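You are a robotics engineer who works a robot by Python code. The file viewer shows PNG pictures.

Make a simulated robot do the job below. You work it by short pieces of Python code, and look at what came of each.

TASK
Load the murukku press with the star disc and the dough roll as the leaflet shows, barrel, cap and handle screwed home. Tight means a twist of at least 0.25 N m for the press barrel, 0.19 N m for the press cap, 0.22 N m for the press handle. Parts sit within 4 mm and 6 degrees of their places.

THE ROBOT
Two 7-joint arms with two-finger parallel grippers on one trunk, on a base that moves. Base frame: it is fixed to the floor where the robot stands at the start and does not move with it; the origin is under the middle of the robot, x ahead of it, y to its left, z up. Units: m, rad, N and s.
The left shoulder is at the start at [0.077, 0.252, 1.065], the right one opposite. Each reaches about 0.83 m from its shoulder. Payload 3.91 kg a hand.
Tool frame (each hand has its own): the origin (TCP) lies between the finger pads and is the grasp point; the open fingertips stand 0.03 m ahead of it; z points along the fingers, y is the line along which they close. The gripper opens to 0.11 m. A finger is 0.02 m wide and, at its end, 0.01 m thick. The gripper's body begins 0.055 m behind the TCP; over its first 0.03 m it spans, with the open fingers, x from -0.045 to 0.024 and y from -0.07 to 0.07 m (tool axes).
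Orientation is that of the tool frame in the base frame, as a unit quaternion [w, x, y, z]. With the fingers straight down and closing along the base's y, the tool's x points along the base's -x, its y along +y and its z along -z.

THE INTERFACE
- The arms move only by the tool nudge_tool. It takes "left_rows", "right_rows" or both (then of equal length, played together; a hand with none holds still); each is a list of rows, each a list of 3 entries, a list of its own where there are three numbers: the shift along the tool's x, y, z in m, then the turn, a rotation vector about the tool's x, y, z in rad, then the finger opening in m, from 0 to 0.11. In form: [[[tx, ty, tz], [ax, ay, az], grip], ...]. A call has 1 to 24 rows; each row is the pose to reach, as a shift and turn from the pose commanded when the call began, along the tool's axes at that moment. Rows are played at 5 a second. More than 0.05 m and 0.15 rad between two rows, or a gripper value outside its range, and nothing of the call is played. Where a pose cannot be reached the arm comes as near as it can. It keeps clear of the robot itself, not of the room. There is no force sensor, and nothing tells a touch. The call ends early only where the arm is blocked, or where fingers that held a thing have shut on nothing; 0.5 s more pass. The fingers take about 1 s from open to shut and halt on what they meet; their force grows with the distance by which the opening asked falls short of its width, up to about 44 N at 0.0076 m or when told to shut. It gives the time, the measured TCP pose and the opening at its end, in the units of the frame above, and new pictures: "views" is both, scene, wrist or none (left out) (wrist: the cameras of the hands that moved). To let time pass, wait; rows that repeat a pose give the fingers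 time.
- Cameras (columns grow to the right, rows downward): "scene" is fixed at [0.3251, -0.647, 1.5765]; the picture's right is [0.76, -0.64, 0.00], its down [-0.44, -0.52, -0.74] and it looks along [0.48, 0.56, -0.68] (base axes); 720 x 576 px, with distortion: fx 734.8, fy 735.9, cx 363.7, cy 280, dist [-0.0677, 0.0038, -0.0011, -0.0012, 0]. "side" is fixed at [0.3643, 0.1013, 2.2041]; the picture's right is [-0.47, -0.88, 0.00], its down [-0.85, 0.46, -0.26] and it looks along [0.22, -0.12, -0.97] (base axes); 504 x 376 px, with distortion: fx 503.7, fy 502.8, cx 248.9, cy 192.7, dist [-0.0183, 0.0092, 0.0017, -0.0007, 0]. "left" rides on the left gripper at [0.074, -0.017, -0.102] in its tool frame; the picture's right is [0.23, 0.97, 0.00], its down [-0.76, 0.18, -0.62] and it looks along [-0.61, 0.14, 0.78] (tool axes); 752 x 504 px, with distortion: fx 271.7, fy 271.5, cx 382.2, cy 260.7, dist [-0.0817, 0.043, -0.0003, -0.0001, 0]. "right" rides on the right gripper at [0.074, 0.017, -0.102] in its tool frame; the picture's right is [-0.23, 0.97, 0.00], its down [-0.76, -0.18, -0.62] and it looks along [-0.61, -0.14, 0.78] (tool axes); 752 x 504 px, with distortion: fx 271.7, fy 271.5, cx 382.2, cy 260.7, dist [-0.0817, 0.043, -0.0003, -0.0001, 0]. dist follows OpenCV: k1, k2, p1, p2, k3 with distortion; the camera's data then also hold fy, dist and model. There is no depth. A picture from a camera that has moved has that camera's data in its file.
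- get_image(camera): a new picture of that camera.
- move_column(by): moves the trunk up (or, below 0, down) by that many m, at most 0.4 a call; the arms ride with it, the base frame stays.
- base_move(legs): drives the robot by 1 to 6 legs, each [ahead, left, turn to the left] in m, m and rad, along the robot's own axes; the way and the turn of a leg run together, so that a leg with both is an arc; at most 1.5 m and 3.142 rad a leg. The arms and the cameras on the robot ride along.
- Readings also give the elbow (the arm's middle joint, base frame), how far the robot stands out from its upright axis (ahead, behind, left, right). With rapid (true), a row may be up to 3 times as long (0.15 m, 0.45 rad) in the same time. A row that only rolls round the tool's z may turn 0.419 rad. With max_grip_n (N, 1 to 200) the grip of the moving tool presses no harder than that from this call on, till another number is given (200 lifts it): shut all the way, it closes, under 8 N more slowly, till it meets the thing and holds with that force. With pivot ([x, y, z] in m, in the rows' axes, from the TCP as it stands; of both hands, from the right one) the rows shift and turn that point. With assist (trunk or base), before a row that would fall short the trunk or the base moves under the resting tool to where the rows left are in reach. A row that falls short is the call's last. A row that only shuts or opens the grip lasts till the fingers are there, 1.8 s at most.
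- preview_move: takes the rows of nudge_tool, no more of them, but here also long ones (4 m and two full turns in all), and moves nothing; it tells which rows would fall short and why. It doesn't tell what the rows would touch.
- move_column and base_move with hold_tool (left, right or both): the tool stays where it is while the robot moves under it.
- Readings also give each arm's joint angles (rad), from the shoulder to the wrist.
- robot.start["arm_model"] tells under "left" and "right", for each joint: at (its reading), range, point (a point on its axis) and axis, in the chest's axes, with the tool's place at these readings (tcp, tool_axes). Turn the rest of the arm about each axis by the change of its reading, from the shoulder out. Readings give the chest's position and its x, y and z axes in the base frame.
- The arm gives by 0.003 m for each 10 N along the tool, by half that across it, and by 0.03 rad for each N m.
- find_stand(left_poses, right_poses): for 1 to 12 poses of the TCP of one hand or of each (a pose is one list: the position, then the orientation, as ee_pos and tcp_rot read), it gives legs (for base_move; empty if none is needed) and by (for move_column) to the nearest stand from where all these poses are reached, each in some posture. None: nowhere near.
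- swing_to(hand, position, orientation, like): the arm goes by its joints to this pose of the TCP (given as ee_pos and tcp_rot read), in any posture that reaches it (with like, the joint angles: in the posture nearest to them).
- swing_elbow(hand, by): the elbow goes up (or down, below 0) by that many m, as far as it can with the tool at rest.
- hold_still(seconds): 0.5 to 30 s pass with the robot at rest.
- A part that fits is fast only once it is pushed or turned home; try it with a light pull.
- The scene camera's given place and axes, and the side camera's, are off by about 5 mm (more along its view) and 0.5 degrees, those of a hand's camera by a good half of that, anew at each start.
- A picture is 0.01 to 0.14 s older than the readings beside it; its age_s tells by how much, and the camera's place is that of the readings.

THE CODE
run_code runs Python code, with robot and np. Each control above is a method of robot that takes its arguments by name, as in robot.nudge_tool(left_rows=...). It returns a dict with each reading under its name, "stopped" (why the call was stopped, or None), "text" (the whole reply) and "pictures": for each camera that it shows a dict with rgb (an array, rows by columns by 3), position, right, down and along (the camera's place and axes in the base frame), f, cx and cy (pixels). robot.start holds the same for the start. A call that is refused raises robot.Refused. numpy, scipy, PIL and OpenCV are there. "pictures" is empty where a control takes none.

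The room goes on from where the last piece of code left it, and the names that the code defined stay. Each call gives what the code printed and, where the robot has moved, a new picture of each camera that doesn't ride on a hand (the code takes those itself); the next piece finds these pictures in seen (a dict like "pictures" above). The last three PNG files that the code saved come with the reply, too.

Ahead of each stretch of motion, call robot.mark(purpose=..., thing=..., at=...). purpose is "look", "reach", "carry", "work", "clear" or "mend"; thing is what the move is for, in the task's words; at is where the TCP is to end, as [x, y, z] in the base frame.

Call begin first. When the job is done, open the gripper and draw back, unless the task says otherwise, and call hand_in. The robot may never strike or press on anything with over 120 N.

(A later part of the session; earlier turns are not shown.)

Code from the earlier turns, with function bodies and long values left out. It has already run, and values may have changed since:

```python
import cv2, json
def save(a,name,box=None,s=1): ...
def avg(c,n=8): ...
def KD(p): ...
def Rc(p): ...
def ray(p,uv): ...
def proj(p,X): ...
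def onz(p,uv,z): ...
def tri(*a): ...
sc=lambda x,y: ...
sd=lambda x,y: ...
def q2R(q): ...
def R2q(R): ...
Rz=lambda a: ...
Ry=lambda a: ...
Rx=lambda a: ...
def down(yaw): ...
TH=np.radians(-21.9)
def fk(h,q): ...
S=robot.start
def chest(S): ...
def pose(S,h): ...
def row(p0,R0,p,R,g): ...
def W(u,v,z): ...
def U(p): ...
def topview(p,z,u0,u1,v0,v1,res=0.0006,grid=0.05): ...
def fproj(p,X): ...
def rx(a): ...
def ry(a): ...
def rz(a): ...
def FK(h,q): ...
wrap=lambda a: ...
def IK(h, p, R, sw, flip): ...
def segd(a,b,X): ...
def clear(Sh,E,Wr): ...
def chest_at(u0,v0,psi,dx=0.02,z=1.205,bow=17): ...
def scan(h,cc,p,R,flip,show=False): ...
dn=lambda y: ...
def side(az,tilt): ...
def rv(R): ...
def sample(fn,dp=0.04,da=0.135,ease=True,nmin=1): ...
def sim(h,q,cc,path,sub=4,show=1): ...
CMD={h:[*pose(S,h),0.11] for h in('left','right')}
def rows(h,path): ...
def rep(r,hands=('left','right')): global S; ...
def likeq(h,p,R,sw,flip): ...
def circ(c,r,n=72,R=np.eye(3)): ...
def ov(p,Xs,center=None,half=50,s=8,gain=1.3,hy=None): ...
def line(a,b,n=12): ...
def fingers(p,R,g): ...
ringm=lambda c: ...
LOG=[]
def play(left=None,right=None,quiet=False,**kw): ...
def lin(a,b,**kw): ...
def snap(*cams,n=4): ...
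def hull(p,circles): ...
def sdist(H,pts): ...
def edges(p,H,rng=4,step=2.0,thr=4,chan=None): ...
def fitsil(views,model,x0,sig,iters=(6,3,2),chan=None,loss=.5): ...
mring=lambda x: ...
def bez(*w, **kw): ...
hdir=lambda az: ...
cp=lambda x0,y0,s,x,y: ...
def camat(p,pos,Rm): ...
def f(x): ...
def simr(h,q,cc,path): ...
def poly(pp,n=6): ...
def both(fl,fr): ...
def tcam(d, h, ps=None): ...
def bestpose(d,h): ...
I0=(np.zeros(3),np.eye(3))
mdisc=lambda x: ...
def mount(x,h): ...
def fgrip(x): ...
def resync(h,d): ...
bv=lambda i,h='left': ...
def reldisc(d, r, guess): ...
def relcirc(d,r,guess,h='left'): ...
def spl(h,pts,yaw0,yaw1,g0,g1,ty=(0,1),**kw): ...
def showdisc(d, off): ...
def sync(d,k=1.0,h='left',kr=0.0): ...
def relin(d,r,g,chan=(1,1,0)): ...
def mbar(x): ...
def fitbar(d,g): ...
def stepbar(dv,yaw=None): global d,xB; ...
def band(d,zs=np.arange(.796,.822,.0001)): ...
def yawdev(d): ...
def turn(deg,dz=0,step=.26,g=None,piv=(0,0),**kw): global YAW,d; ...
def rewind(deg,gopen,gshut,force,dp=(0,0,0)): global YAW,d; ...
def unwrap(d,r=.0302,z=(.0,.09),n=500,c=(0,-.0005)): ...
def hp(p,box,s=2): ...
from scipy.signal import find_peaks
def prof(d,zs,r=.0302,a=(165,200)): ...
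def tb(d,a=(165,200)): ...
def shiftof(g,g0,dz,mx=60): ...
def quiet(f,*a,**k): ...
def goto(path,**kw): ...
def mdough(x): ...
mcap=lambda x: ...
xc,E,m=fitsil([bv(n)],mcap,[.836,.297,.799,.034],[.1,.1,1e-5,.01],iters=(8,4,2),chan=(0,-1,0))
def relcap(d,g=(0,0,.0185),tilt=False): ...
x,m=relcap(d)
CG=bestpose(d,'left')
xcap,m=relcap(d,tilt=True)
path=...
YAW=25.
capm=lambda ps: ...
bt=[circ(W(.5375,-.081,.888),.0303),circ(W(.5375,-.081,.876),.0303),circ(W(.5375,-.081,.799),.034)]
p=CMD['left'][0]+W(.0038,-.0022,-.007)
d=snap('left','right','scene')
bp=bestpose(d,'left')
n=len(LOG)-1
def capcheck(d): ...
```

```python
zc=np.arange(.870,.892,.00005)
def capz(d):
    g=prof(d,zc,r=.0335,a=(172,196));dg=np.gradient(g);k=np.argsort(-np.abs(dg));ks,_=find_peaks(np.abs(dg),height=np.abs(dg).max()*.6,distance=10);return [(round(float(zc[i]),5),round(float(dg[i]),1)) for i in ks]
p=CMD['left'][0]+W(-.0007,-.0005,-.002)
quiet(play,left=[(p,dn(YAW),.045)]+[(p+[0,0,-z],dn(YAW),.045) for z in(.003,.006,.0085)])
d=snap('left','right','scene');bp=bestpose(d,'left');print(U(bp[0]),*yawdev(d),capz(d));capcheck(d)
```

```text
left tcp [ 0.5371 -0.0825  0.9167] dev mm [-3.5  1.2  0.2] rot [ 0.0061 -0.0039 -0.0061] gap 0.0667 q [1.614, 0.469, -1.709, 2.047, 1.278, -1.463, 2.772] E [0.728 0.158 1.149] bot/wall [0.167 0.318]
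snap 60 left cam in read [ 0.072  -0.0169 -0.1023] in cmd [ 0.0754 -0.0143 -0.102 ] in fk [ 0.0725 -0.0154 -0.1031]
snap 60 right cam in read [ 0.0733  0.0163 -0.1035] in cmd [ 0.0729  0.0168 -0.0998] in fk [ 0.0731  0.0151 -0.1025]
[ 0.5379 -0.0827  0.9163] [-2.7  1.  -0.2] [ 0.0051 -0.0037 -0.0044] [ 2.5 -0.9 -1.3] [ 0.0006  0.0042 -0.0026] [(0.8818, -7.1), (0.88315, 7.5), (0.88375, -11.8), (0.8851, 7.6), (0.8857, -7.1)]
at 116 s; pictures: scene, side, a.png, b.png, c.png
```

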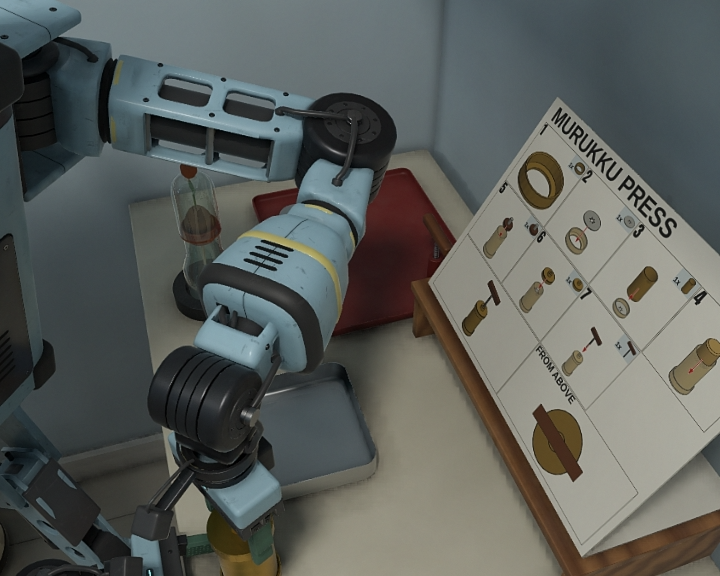

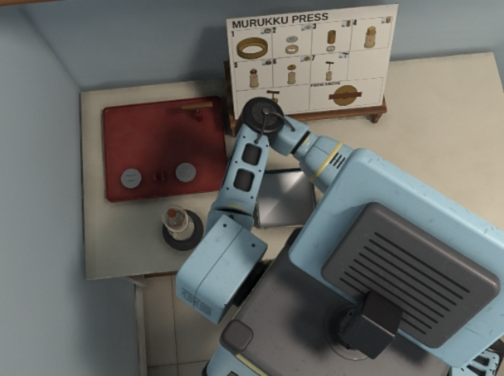

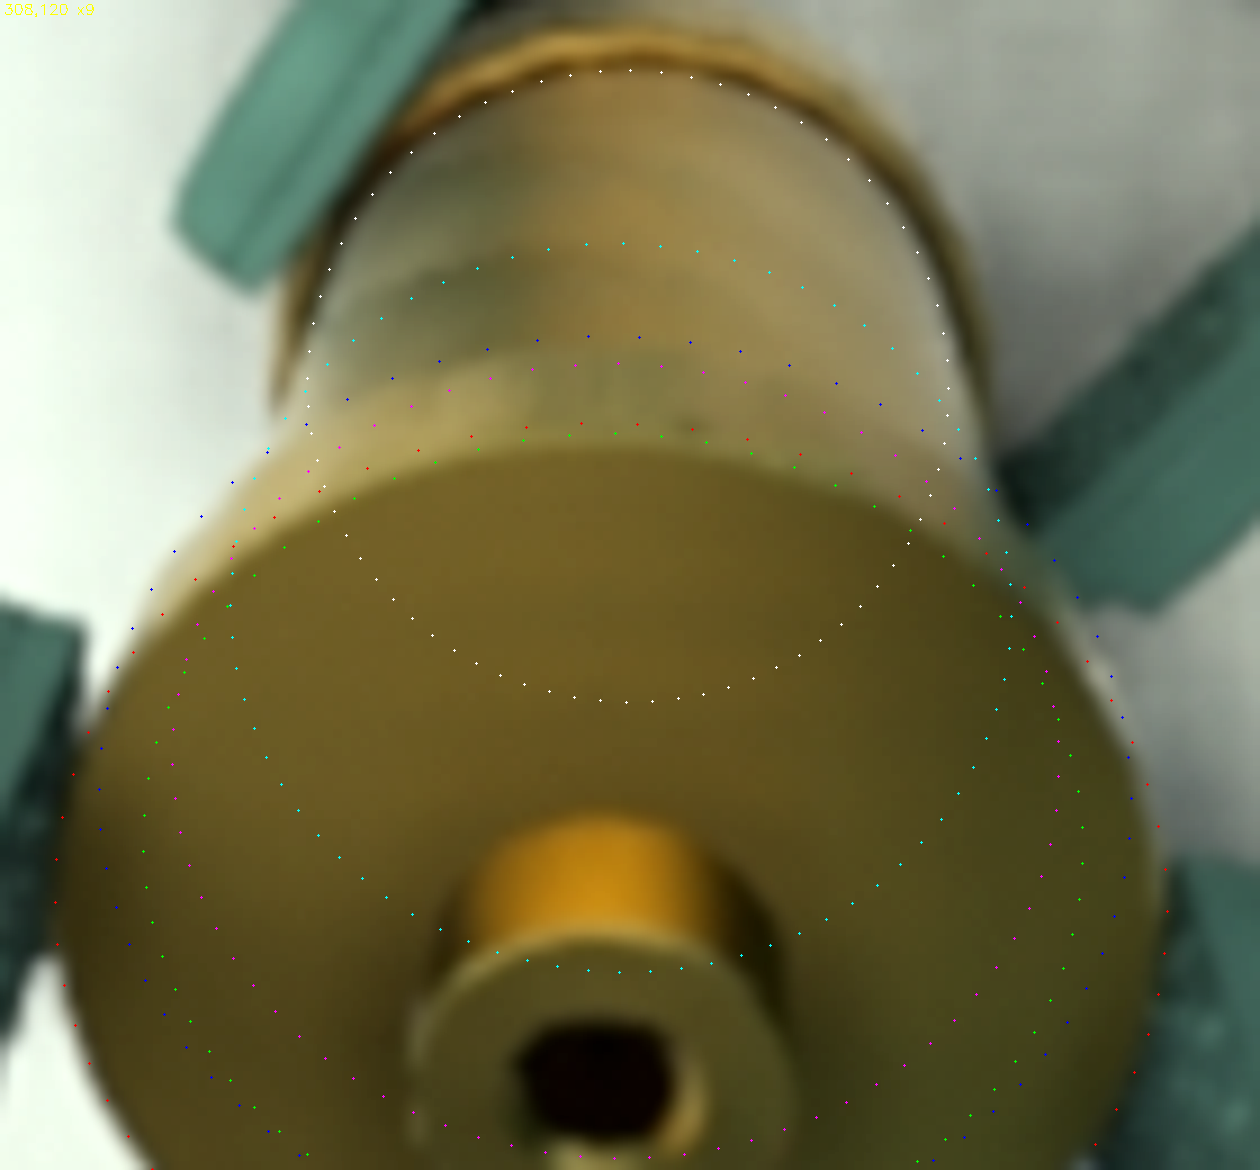

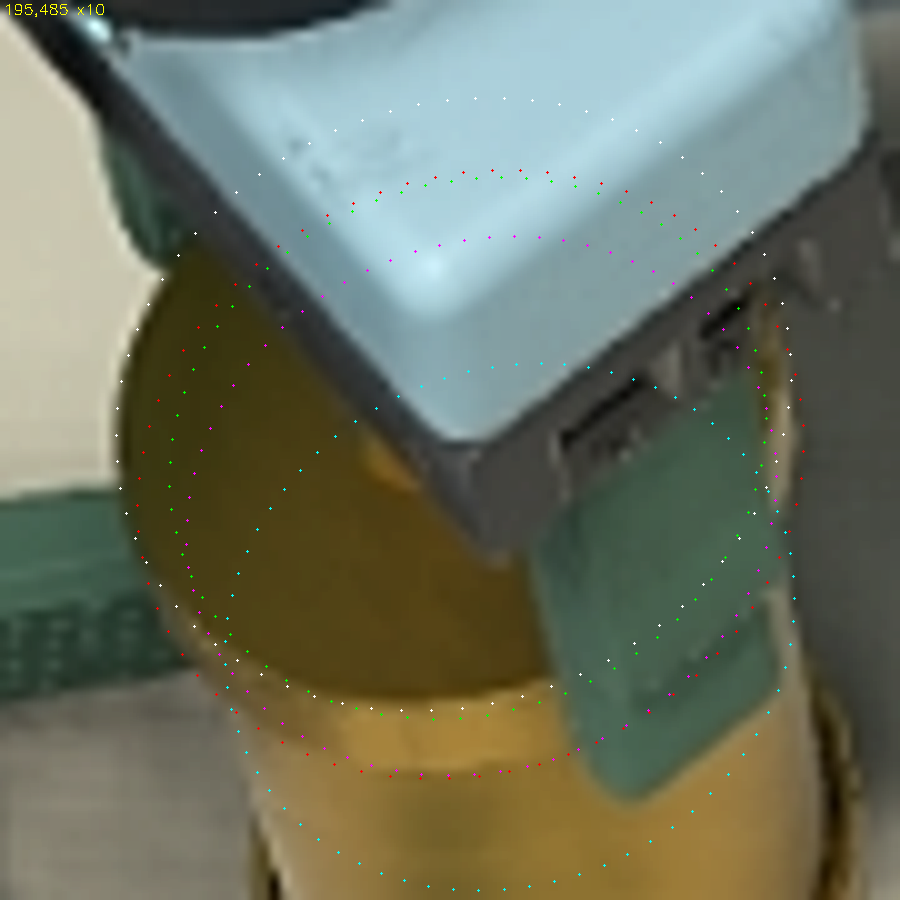

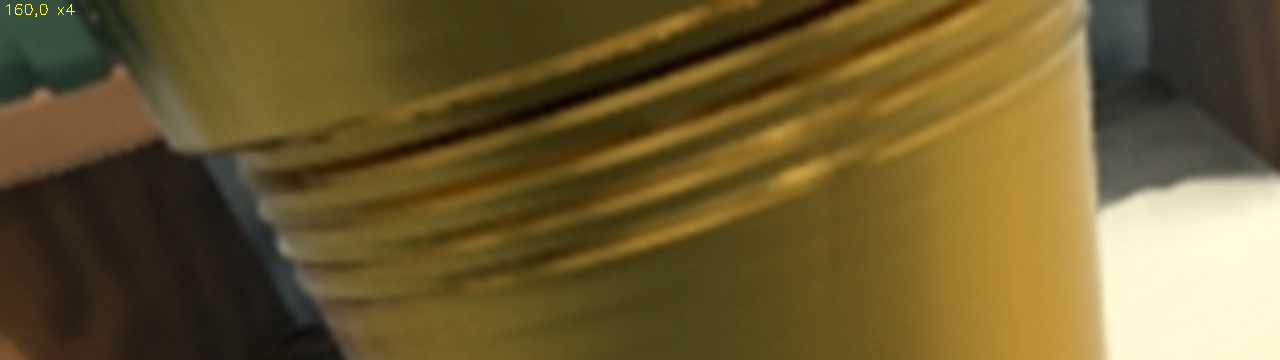

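```python
p=CMD['left'][0]
quiet(play,left=[(p+[0,0,-z],dn(YAW),.045) for z in(.003,.005)])
d=snap('left','right');bp=bestpose(d,'left');print(U(bp[0]),*yawdev(d),capz(d))
save(np.vstack([ov(LOG[i]['right'],[],(320,45),160,4,hy=45) for i in(-2,-1)]),'c.png')
```

```text
left tcp [ 0.5381 -0.0825  0.9123] dev mm [-2.5  1.2  0.8] rot [ 0.0061 -0.0039 -0.0061] gap 0.0667 q [1.606, 0.468, -1.712, 2.04, 1.271, -1.457, 2.766] E [0.727 0.156 1.148] bot/wall [0.166 0.318]
snap 61 left cam in read [ 0.0748 -0.0165 -0.1016] in cmd [ 0.0773 -0.0143 -0.1019] in fk [ 0.0744 -0.0152 -0.1018]
snap 61 right cam in read [ 0.0725  0.016  -0.1047] in cmd [ 0.0723  0.0171 -0.1009] in fk [ 0.0723  0.0151 -0.1037]
[ 0.5376 -0.083   0.9118] [-3.   0.7  0.3] [ 0.0055 -0.0024 -0.0057] [ 2.2 -1.  -1.3] [ 0.003   0.0039 -0.0022] [(0.87755, 5.5), (0.8781, -7.6), (0.87945, 5.9), (0.88005, -9.2), (0.8806, 8.1)]
at 117 s; pictures: scene, side, c.png
```

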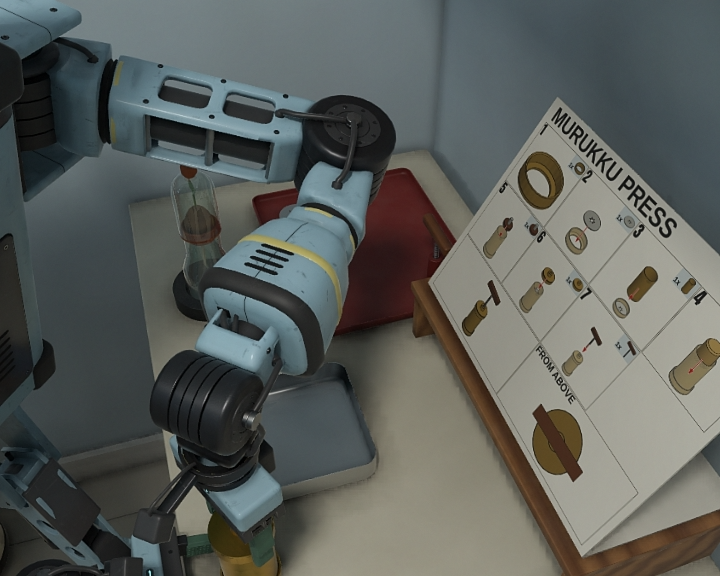

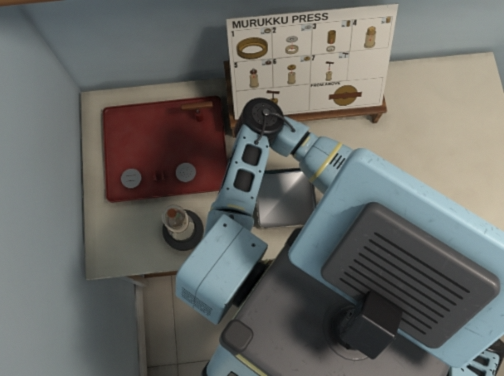

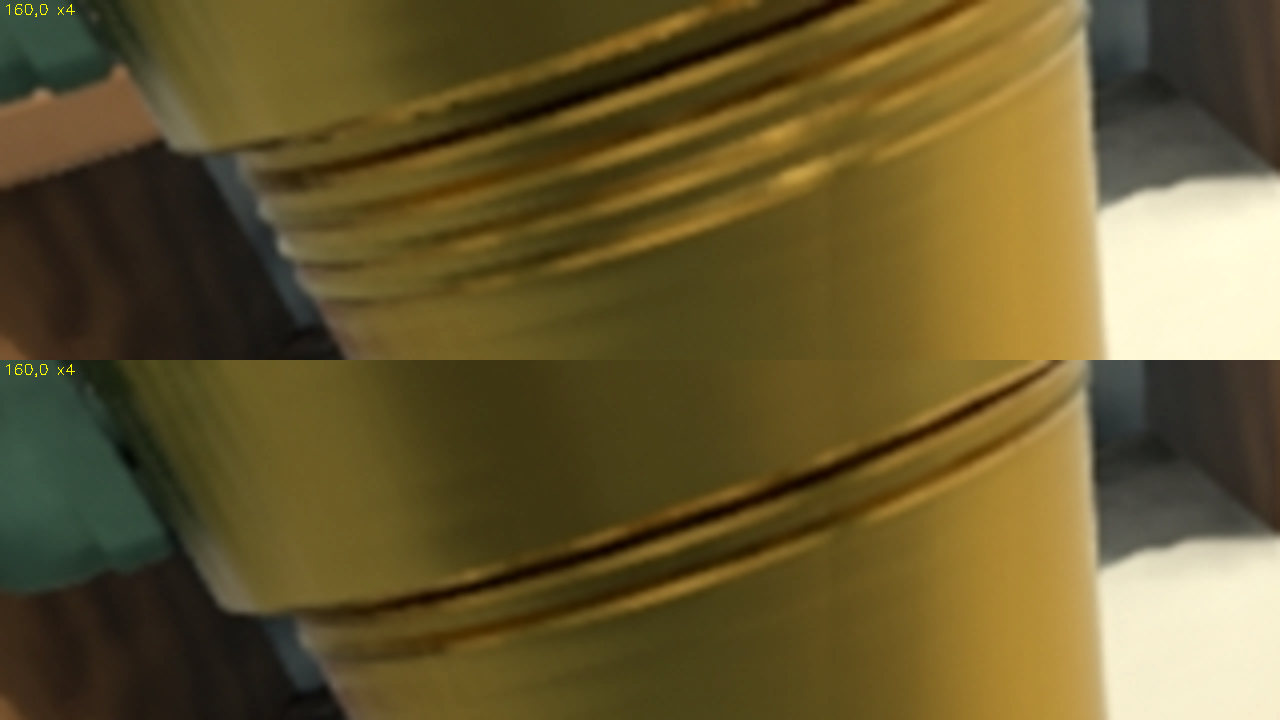

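```python
robot.mark(purpose='work',thing='press cap',at=(CMD['left'][0]+W(-.003,.001,-.004)).tolist())
p=CMD['left'][0]
quiet(play,left=[(p+[0,0,-.002],dn(YAW),.045)],max_grip_n=18)
d=snap('left','right');print(*yawdev(d),capz(d))
quiet(turn,185,-.0012);print(capz(d))
save(np.vstack([ov(LOG[i]['right'],[],(320,45),160,4,hy=45) for i in(-3,-2,-1)]),'c.png')
```

```text
left tcp [ 0.5382 -0.0822  0.9122] dev mm [-2.4  1.5  2.7] rot [ 0.0034 -0.0029 -0.0061] gap 0.0667 q [1.604, 0.471, -1.71, 2.042, 1.267, -1.454, 2.765] E [0.728 0.156 1.146] bot/wall [0.164 0.317]
snap 62 left cam in read [ 0.0726 -0.0177 -0.1013] in cmd [ 0.0747 -0.0151 -0.1037] in fk [ 0.0724 -0.0171 -0.1021]
snap 62 right cam in read [ 0.0723  0.0164 -0.104 ] in cmd [ 0.0717  0.0173 -0.1003] in fk [ 0.0731  0.0159 -0.1033]
[-2.3  1.1  1.9] [ 0.0017 -0.0012 -0.0049] [ 2.4 -1.  -2. ] [ 0.0012  0.0023 -0.0031] [(0.8781, -7.7), (0.87945, 5.9), (0.88005, -9.3), (0.8806, 8.3)]
left tcp [ 0.54   -0.0813  0.9104] dev mm [-0.6  2.4  2.1] rot [ 0.001  -0.0082 -0.0028] gap 0.0667 q [1.841, 0.417, -1.969, 2.046, 1.374, -1.225, -0.401] E [0.729 0.136 1.208] bot/wall [0.189 0.317]
yaw -160.0 dev [-0.3  2.7  1.3] [ 0.0022 -0.0083 -0.0029] [ 2.2 -1.5 -2. ] [ 0.0001  0.0008 -0.0038] z 0.9096
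[(0.8775, 5.8), (0.87815, -9.5)]
at 120 s; pictures: scene, side, c.png
```

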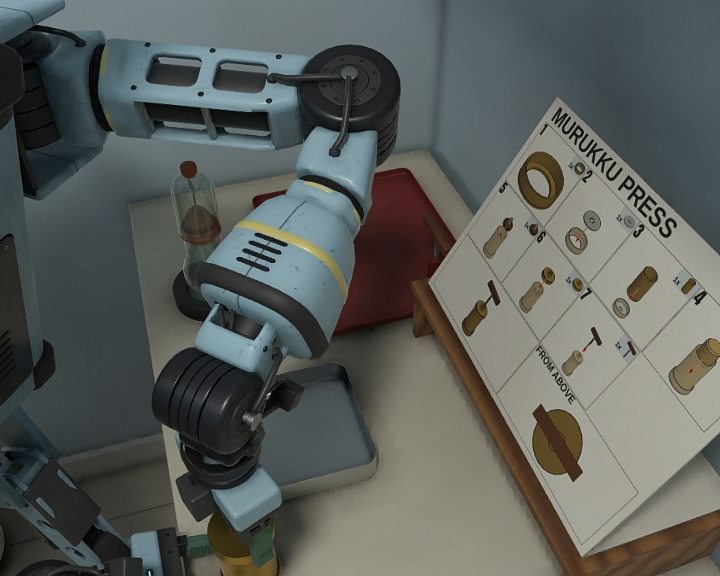

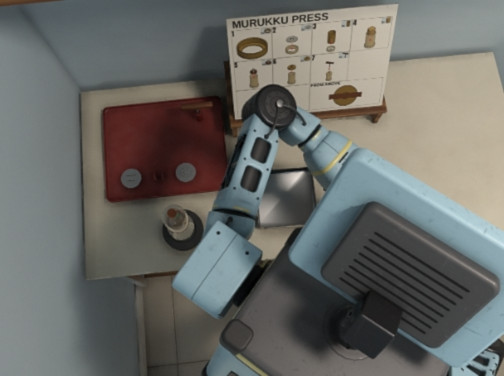

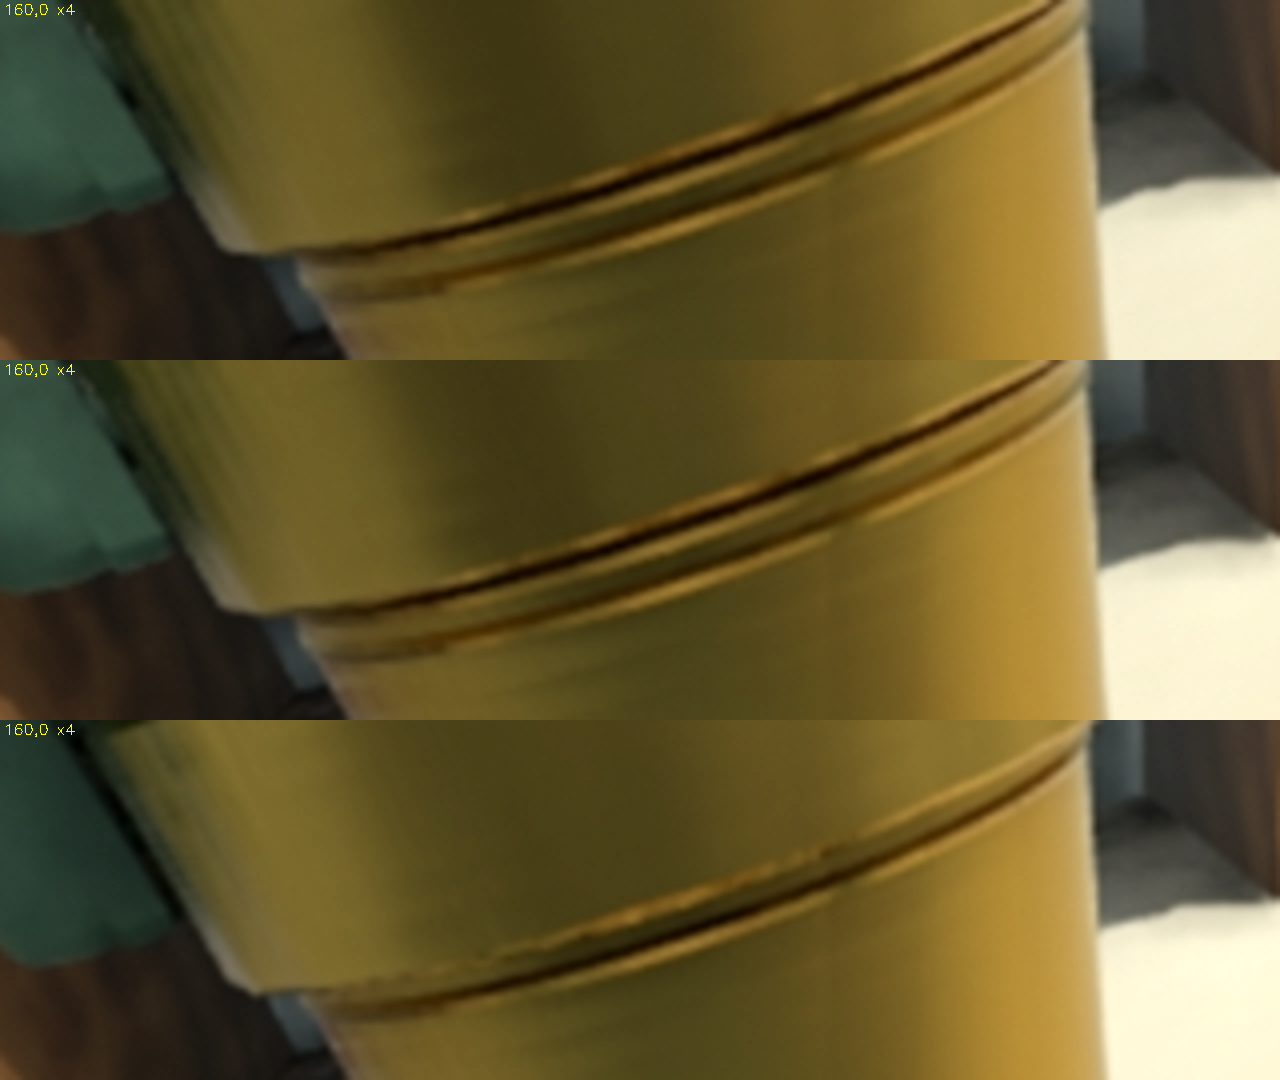

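```python
def tight(d):
    y=yawdev(d);return (y[1][2]-y[3][2])>.016
def stroke(steps,pitch=.0025):
    for s in steps:
        quiet(turn,s,-pitch*s/360)
        if tight(d): print('TIGHT');return True
    return False
done=stroke([145])
if not done:
    quiet(rewind,330,.077,.045,18)
    done=stroke([120,70,70,70])
save(np.vstack([ov(LOG[i]['right'],[],(320,45),160,4,hy=45) for i in(-3,-2,-1)]),'c.png')
```

```text
left tcp [ 0.5392 -0.0836  0.9099] dev mm [-1.4  0.1  2.6] rot [ 0.0003  0.0028 -0.0057] gap 0.0667 q [1.965, 0.354, -2.11, 2.04, 1.443, -1.075, -2.911] E [0.721 0.118 1.248] bot/wall [0.2   0.318]
yaw -305.0 dev [-1.7 -0.   1.5] [-0.0017  0.0018 -0.005 ] [ 1.9 -1.4 -2.4] [-0.0007  0.0028 -0.004 ] z 0.9088
left tcp [ 0.5401 -0.0824  0.9072] dev mm [-0.5  1.3 -0.1] rot [ 0.0008 -0.0018  0.0019] gap 0.0764 q [1.6, 0.473, -1.714, 2.04, 1.26, -1.449, 2.768] E [0.727 0.157 1.143] bot/wall [0.164 0.317]
open dev [-0.8  1.  -0.3] [ 0.0012 -0.0001  0.0013] [ 1.9 -0.6 -1.3] [-0.      0.0027 -0.0011]
left tcp [ 0.5398 -0.0823  0.9077] dev mm [-0.8  1.4  0.4] rot [ 0.0071 -0.0013  0.0019] gap 0.0663 q [1.602, 0.471, -1.714, 2.039, 1.264, -1.452, 2.768] E [0.727 0.156 1.144] bot/wall [0.164 0.317]
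shut dev [-1.6  1.2 -0.1] [0.0053 0.0007 0.0012] [ 2.4 -1.  -1.4] [ 0.002   0.0021 -0.0035]
left tcp [ 0.5399 -0.0822  0.9062] dev mm [-0.7  1.5 -0.3] rot [ 0.0032 -0.0024 -0.003 ] gap 0.0662 q [1.759, 0.44, -1.894, 2.04, 1.332, -1.293, 0.717] E [0.731 0.143 1.188] bot/wall [0.183 0.318]
yaw -95.0 dev [-1.1  1.6 -0.2] [ 0.0036 -0.0023 -0.002 ] [ 2.4 -1.5 -1.4] [ 0.0007  0.0012 -0.0047] z 0.9062
left tcp [ 0.5396 -0.0817  0.9065] dev mm [-1.   2.   0.5] rot [ 0.0051 -0.0025  0.0023] gap 0.0662 q [1.838, 0.408, -1.979, 2.037, 1.374, -1.215, -0.487] E [0.728 0.133 1.215] bot/wall [0.191 0.318]
yaw -165.0 dev [-1.3  1.1  0.6] [ 0.0056 -0.0047 -0.0003] [ 2.2 -1.4 -1.2] [ 0.0051  0.0016 -0.0045] z 0.9065
left tcp [ 0.5395 -0.0817  0.9061] dev mm [-1.1  2.   0.6] rot [-0.0006 -0.0019 -0.0033] gap 0.0662 q [1.906, 0.382, -2.054, 2.04, 1.405, -1.138, -1.698] E [0.725 0.125 1.23 ] bot/wall [0.195 0.317]
yaw -235.0 dev [-1.   1.9 -0.2] [-0.     -0.0036 -0.0052] [ 2.4 -0.8 -1.7] [ 0.002   0.0012 -0.0049] z 0.9053
left tcp [ 0.5378 -0.0813  0.9062] dev mm [-2.8  2.4  1.2] rot [ 0.0044  0.0009 -0.0038] gap 0.0662 q [1.958, 0.349, -2.121, 2.035, 1.438, -1.07, -2.911] E [0.718 0.115 1.248] bot/wall [0.201 0.316]
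yaw -305.0 dev [-2.3  1.9 -0.3] [ 0.0027  0.0001 -0.0053] [ 2.1 -0.9 -2. ] [-0.      0.0034 -0.0049] z 0.9047
at 134 s; pictures: scene, side, c.png
```

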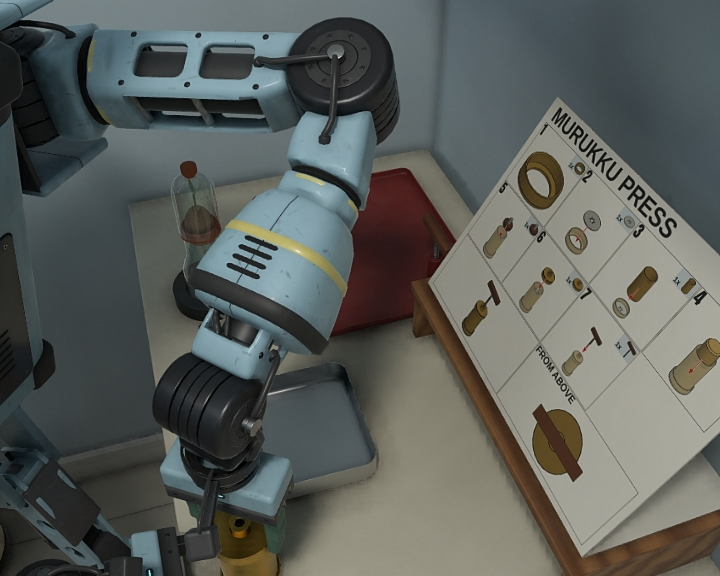

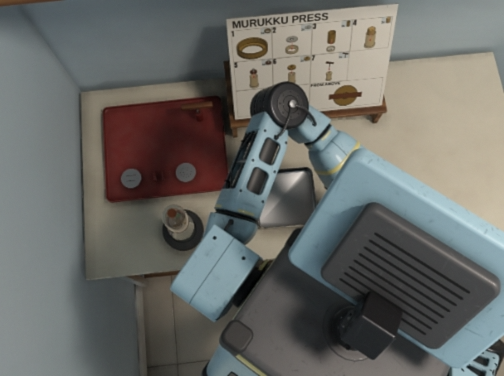

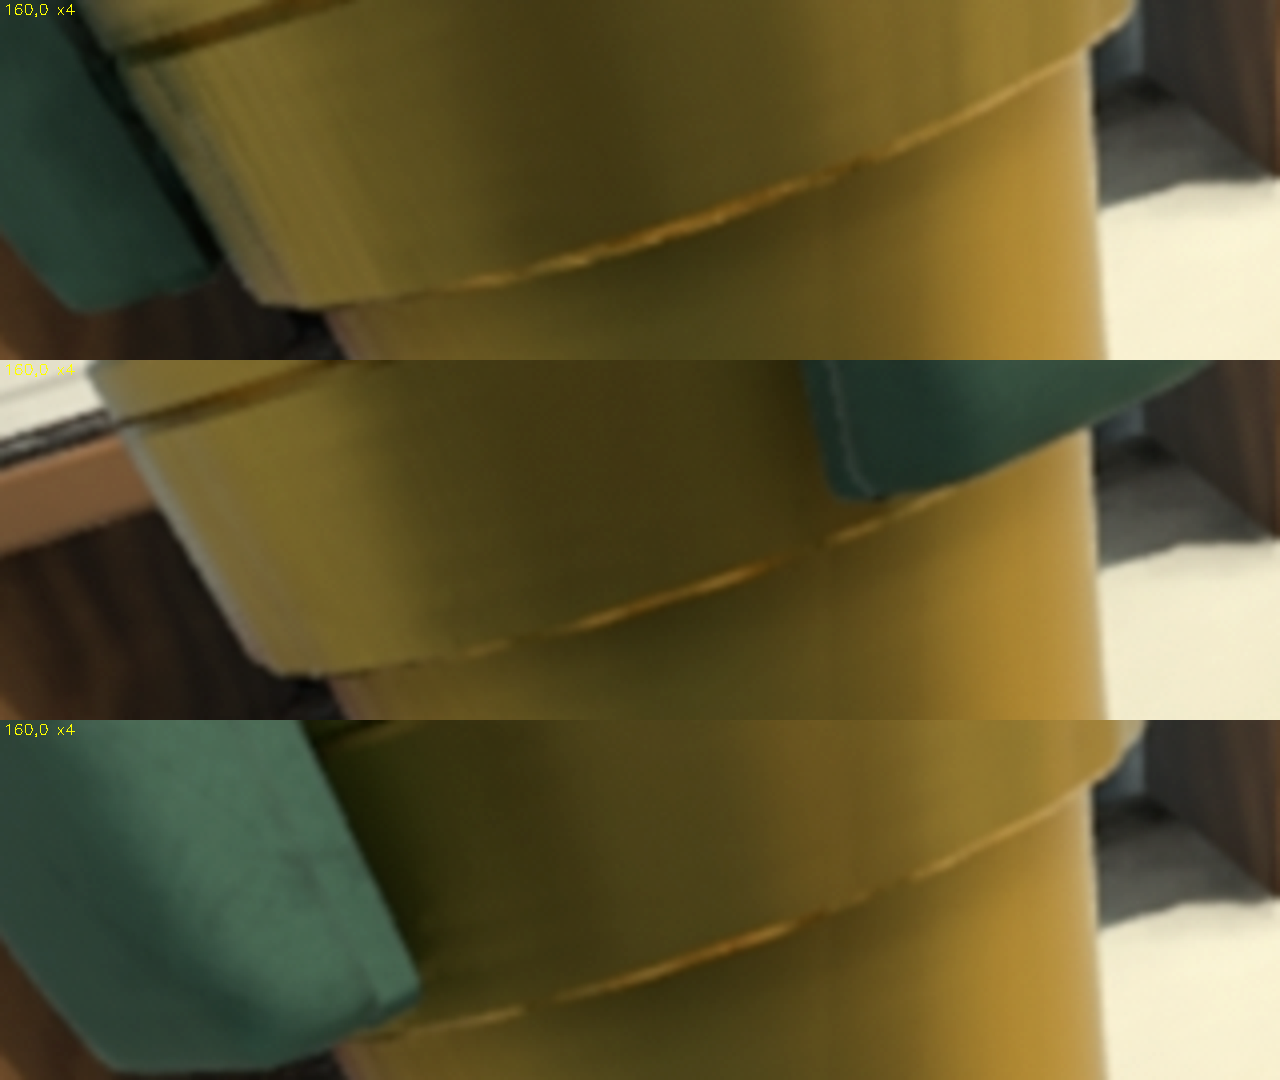

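```python
import inspect
print(YAW, U(CMD['left'][0]), CMD['left'][2])
```

```text
-305.0 [ 0.5406 -0.0837  0.905 ] 0.045
at 134 s; pictures: none, as the robot has not moved
```

```python
robot.mark(purpose='work',thing='press cap',at=list(CMD['left'][0]))
quiet(rewind,300,.077,.045,18)
T=stroke([40,30,25,25,25,25,30,30])
print(T,YAW)
```

```text
left tcp [ 0.5395 -0.0834  0.904 ] dev mm [-1.1  0.3 -1. ] rot [ 0.0043 -0.0014 -0.0011] gap 0.0773 q [1.63, 0.466, -1.758, 2.033, 1.272, -1.41, 2.25] E [0.726 0.153 1.153] bot/wall [0.167 0.317]
open dev [-1.7  0.4 -0.8] [ 0.0025  0.0008 -0.0016] [ 1.7 -0.7 -1.5] [-0.0001  0.0017 -0.0012]
left tcp [ 0.5398 -0.0827  0.9038] dev mm [-0.8  1.  -1.2] rot [ 0.0062 -0.0011  0.0014] gap 0.0665 q [1.63, 0.466, -1.759, 2.032, 1.274, -1.414, 2.25] E [0.726 0.153 1.153] bot/wall [0.167 0.317]
shut dev [-1.9  1.1 -1. ] [0.0063 0.0003 0.0002] [ 1.6 -1.1 -1.6] [ 0.0021  0.003  -0.0033]
left tcp [ 0.5394 -0.0832  0.9037] dev mm [-1.2  0.5 -1. ] rot [ 0.0051 -0.0051  0.0055] gap 0.0662 q [1.696, 0.449, -1.836, 2.03, 1.304, -1.347, 1.58] E [0.729 0.145 1.172] bot/wall [0.176 0.317]
yaw -45.0 dev [-2.   0.4 -1.1] [ 0.0061 -0.0031  0.0057] [ 2.2 -1.7 -1.3] [ 0.0024 -0.0006 -0.006 ] z 0.9036
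left tcp [ 0.5403 -0.0848  0.9043] dev mm [-0.3 -1.1 -0.2] rot [ 0.0045 -0.0045  0.0044] gap 0.0666 q [1.738, 0.438, -1.878, 2.03, 1.321, -1.306, 1.066] E [0.73  0.142 1.182] bot/wall [0.18  0.317]
yaw -75.0 dev [-1.8 -0.3 -0.3] [ 0.0038 -0.0025  0.0045] [ 1.4 -0.9 -1.5] [ 0.0024 -0.0002 -0.0136] z 0.9042
TIGHT
True -75.0
at 141 s; pictures: scene, side
```

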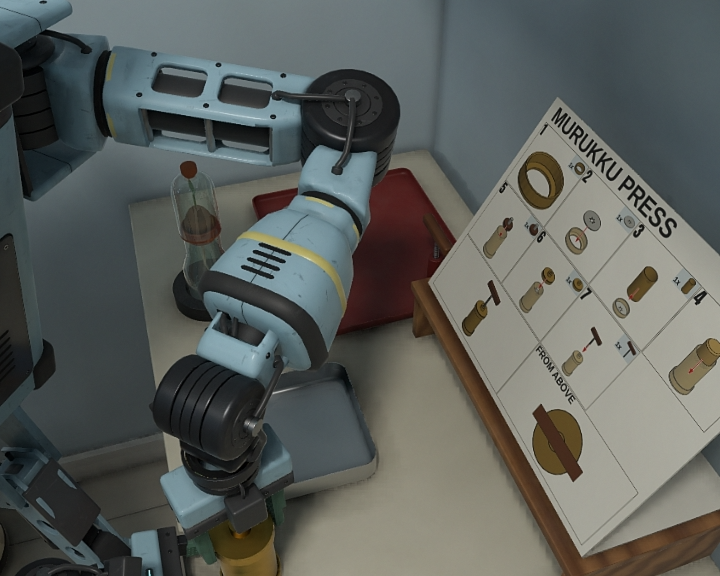

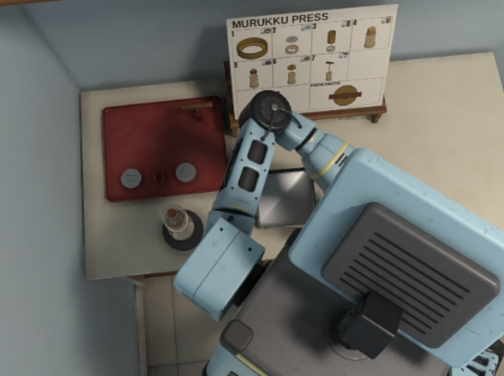

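```python
quiet(turn,15,0)
a=LOG[-2];b=LOG[-1]
save(np.vstack([np.hstack([x['left']['rgb'],x['right']['rgb']]) for x in(a,b)]),'a.png')
```

```text
Traceback (most recent call last):
  File "code44", line 12, in turn
    try: play(left=path,**kw)
         ~~~~^^^^^^^^^^^^^^^^
  File "code14", line 14, in play
    rep(r,list(ps));return r
    ~~~^^^^^^^^^^^^
  File "code12", line 8, in rep
    print(h,'tcp',U(p),'dev mm',(U(p-CMD[h][0])*1000).round(1),'rot',U(rv(R@CMD[h][1].T)).round(4),'gap',S[h+'_finger_gap'],'q',S[h+'_joint angles'],'E',U(S[h+'_elbow']).round(3),'bot/wall',np.round(clear(Sh,E,Wr),3))
                  ~^^^
  File "code6", line 4, in U
    def U(p): return T.T@np.array(p)
                     ^^^
AttributeError: 'bool' object has no attribute 'T'
at 142 s; pictures: scene, side
```

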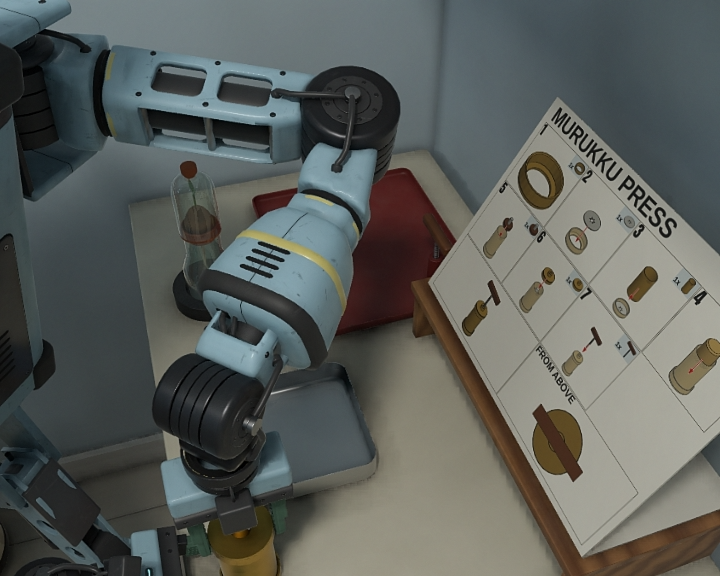

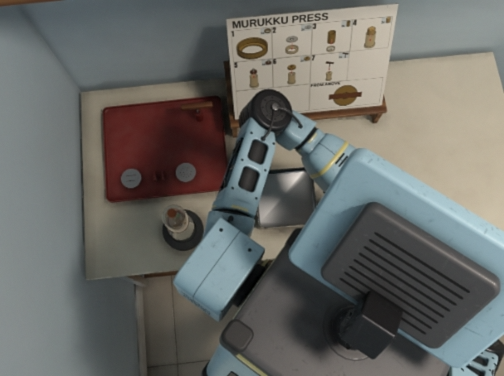

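```python
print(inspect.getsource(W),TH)
T=np.array([[np.cos(TH),-np.sin(TH),0],[np.sin(TH),np.cos(TH),0],[0,0,1]])
YAW=-90.
print(U(CMD['left'][0]),U(CMD['right'][0]),rv(CMD['left'][1]@dn(YAW).T),S['time_s'])
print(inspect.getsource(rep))
d=snap('left','right');print(*yawdev(d))
save(np.vstack([np.hstack([x['left']['rgb'],x['right']['rgb']]) for x in LOG[-2:]]),'a.png')
```

```text
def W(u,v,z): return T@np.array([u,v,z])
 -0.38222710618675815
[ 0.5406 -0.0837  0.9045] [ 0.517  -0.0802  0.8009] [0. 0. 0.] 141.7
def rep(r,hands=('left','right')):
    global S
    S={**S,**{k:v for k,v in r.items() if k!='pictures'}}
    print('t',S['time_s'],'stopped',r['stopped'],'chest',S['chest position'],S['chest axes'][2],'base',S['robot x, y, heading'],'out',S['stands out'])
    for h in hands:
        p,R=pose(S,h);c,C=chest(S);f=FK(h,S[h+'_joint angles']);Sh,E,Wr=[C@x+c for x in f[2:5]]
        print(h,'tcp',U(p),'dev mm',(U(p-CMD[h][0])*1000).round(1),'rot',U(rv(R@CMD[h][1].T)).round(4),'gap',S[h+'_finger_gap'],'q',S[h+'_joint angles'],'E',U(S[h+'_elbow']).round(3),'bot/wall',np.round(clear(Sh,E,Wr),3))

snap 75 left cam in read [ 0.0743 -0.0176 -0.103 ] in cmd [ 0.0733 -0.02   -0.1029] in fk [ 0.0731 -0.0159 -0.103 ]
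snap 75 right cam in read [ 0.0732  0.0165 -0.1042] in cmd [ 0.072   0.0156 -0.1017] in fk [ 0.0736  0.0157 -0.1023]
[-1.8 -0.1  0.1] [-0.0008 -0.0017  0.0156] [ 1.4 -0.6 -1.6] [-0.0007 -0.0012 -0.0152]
at 142 s; pictures: a.png
```

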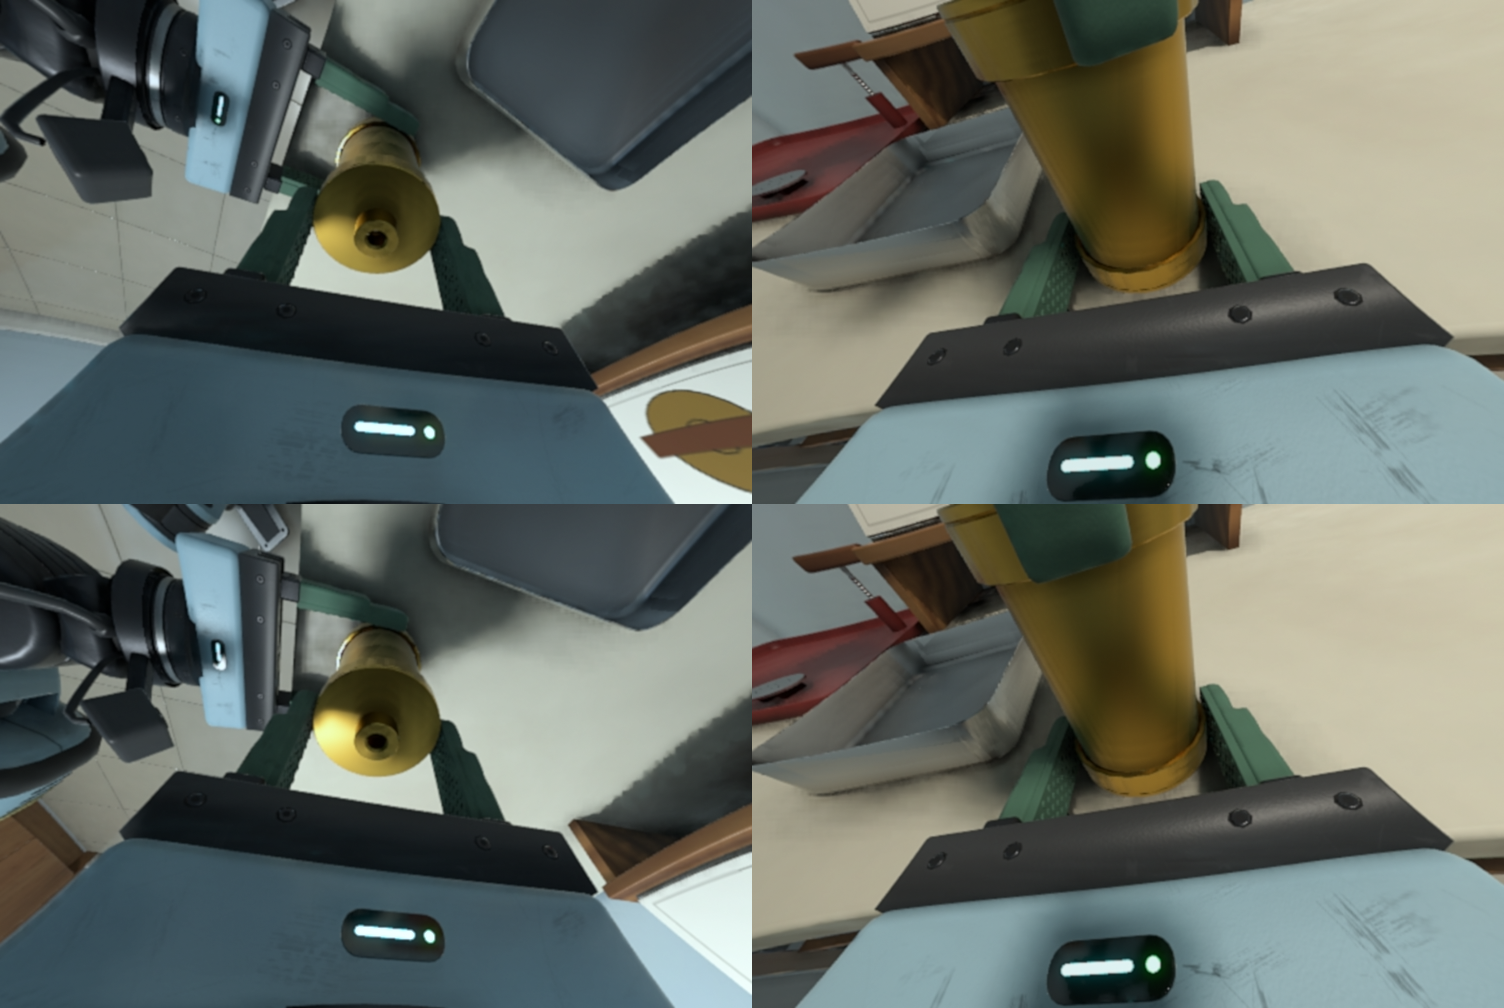

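```python
def crop(im,x0,y0,w,h,s,g=1.6):
    return np.clip(cv2.resize(im[y0:y0+h,x0:x0+w].astype(np.float32),None,fx=s,fy=s,interpolation=cv2.INTER_CUBIC)*g,0,255).astype(np.uint8)
save(np.hstack([crop(x['left']['rgb'],345,200,64,64,6,2.2) for x in LOG[-4:]]),'a.png')
save(np.vstack([crop(x['right']['rgb'],180,0,280,100,3,2.0) for x in LOG[-4:]]),'b.png')
```

```text
at 142 s; pictures: a.png, b.png
```

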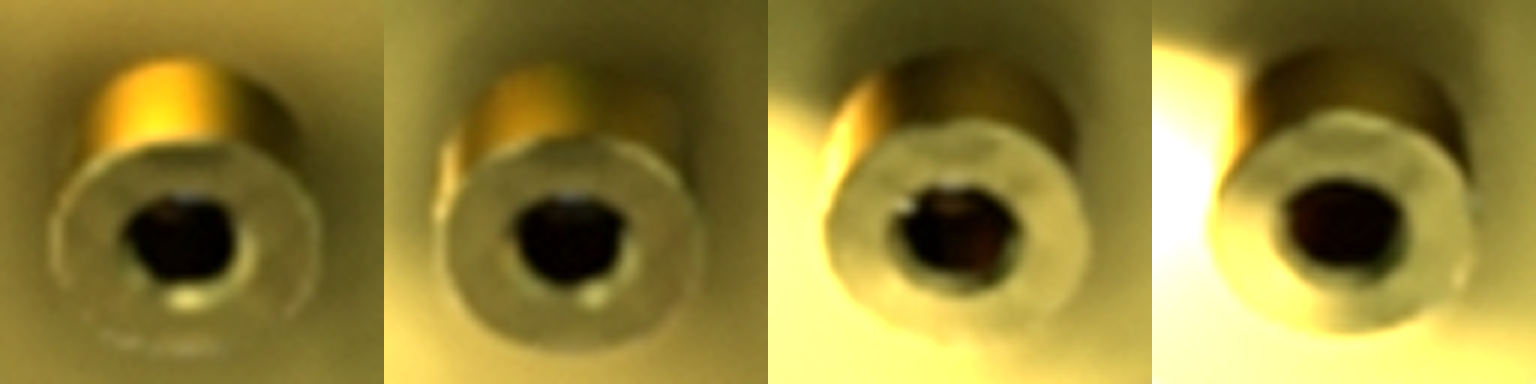

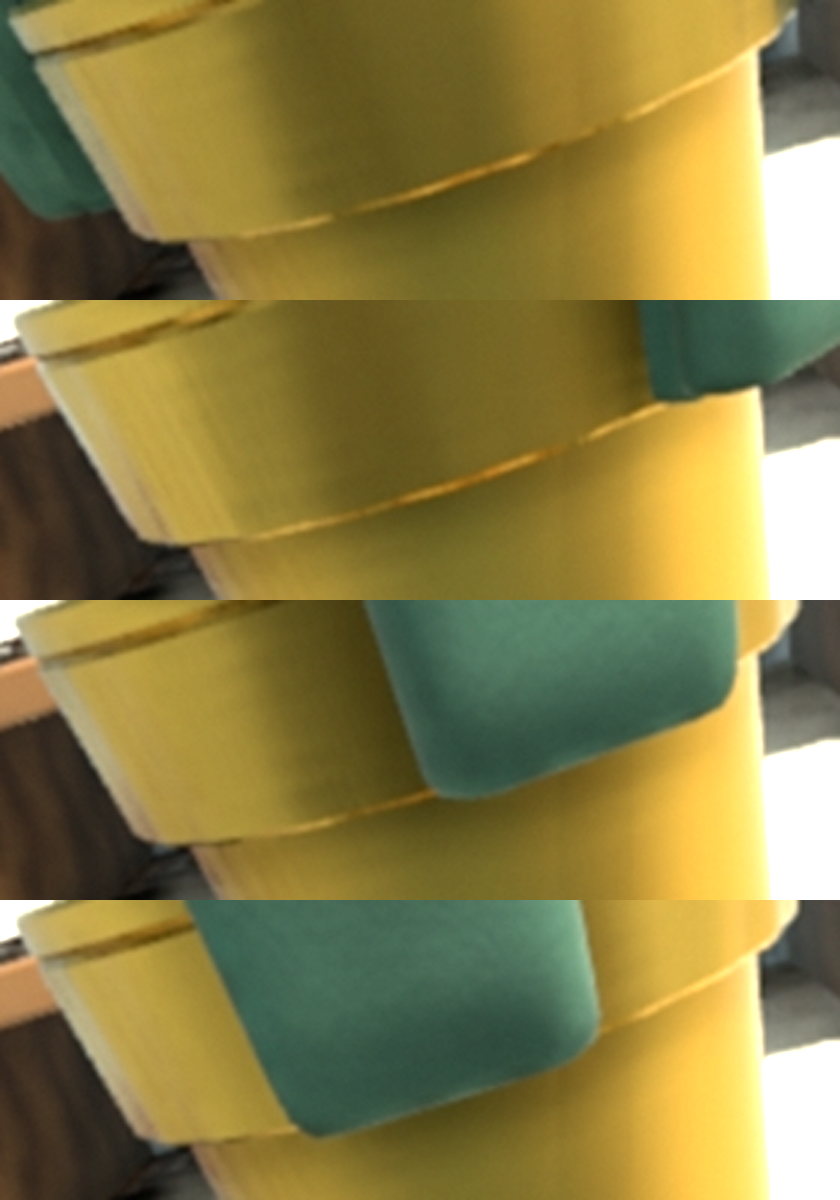

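```python
quiet(turn,10,0)
for x in LOG[-14:]:
    try:
        y=yawdev(x);print(x['S']['time_s'],x['S']['left_finger_gap'],y[1][2],y[3][2],(y[1][2]-y[3][2]).round(4))
    except Exception as e: print('-')
save(np.vstack([crop(x['right']['rgb'],180,0,280,100,3,2.0) for x in LOG[-3:]]),'b.png')
```

```text
left tcp [ 0.5396 -0.0838  0.9055] dev mm [-1.  -0.1  1. ] rot [ 0.0072 -0.0007  0.0153] gap 0.0662 q [1.759, 0.431, -1.899, 2.028, 1.339, -1.288, 0.642] E [0.729 0.138 1.189] bot/wall [0.183 0.317]
yaw -100.0 dev [-2.2  0.4 -0.1] [0.0081 0.0007 0.0155] [ 1.4 -0.2 -1.3] [ 0.0001  0.0012 -0.0165] z 0.9044
120.5 0.0667 -0.0029 -0.0038 0.0009
122.8 0.0667 -0.005 -0.004 -0.001
126.7 0.0764 0.0013 -0.0011 0.0024
127.7 0.0663 0.0012 -0.0035 0.0047
130.0 0.0662 -0.002 -0.0047 0.0027
131.4 0.0662 -0.0003 -0.0045 0.0042
132.7 0.0662 -0.0052 -0.0049 -0.0003
134.1 0.0662 -0.0053 -0.0049 -0.0004
137.8 0.0773 -0.0016 -0.0012 -0.0004
138.8 0.0665 0.0002 -0.0033 0.0035
139.8 0.0662 0.0057 -0.006 0.0117
140.9 0.0666 0.0045 -0.0136 0.0181
141.7 0.0667 0.0156 -0.0152 0.0308
142.3 0.0662 0.0155 -0.0165 0.032
at 142 s; pictures: scene, side, b.png
```

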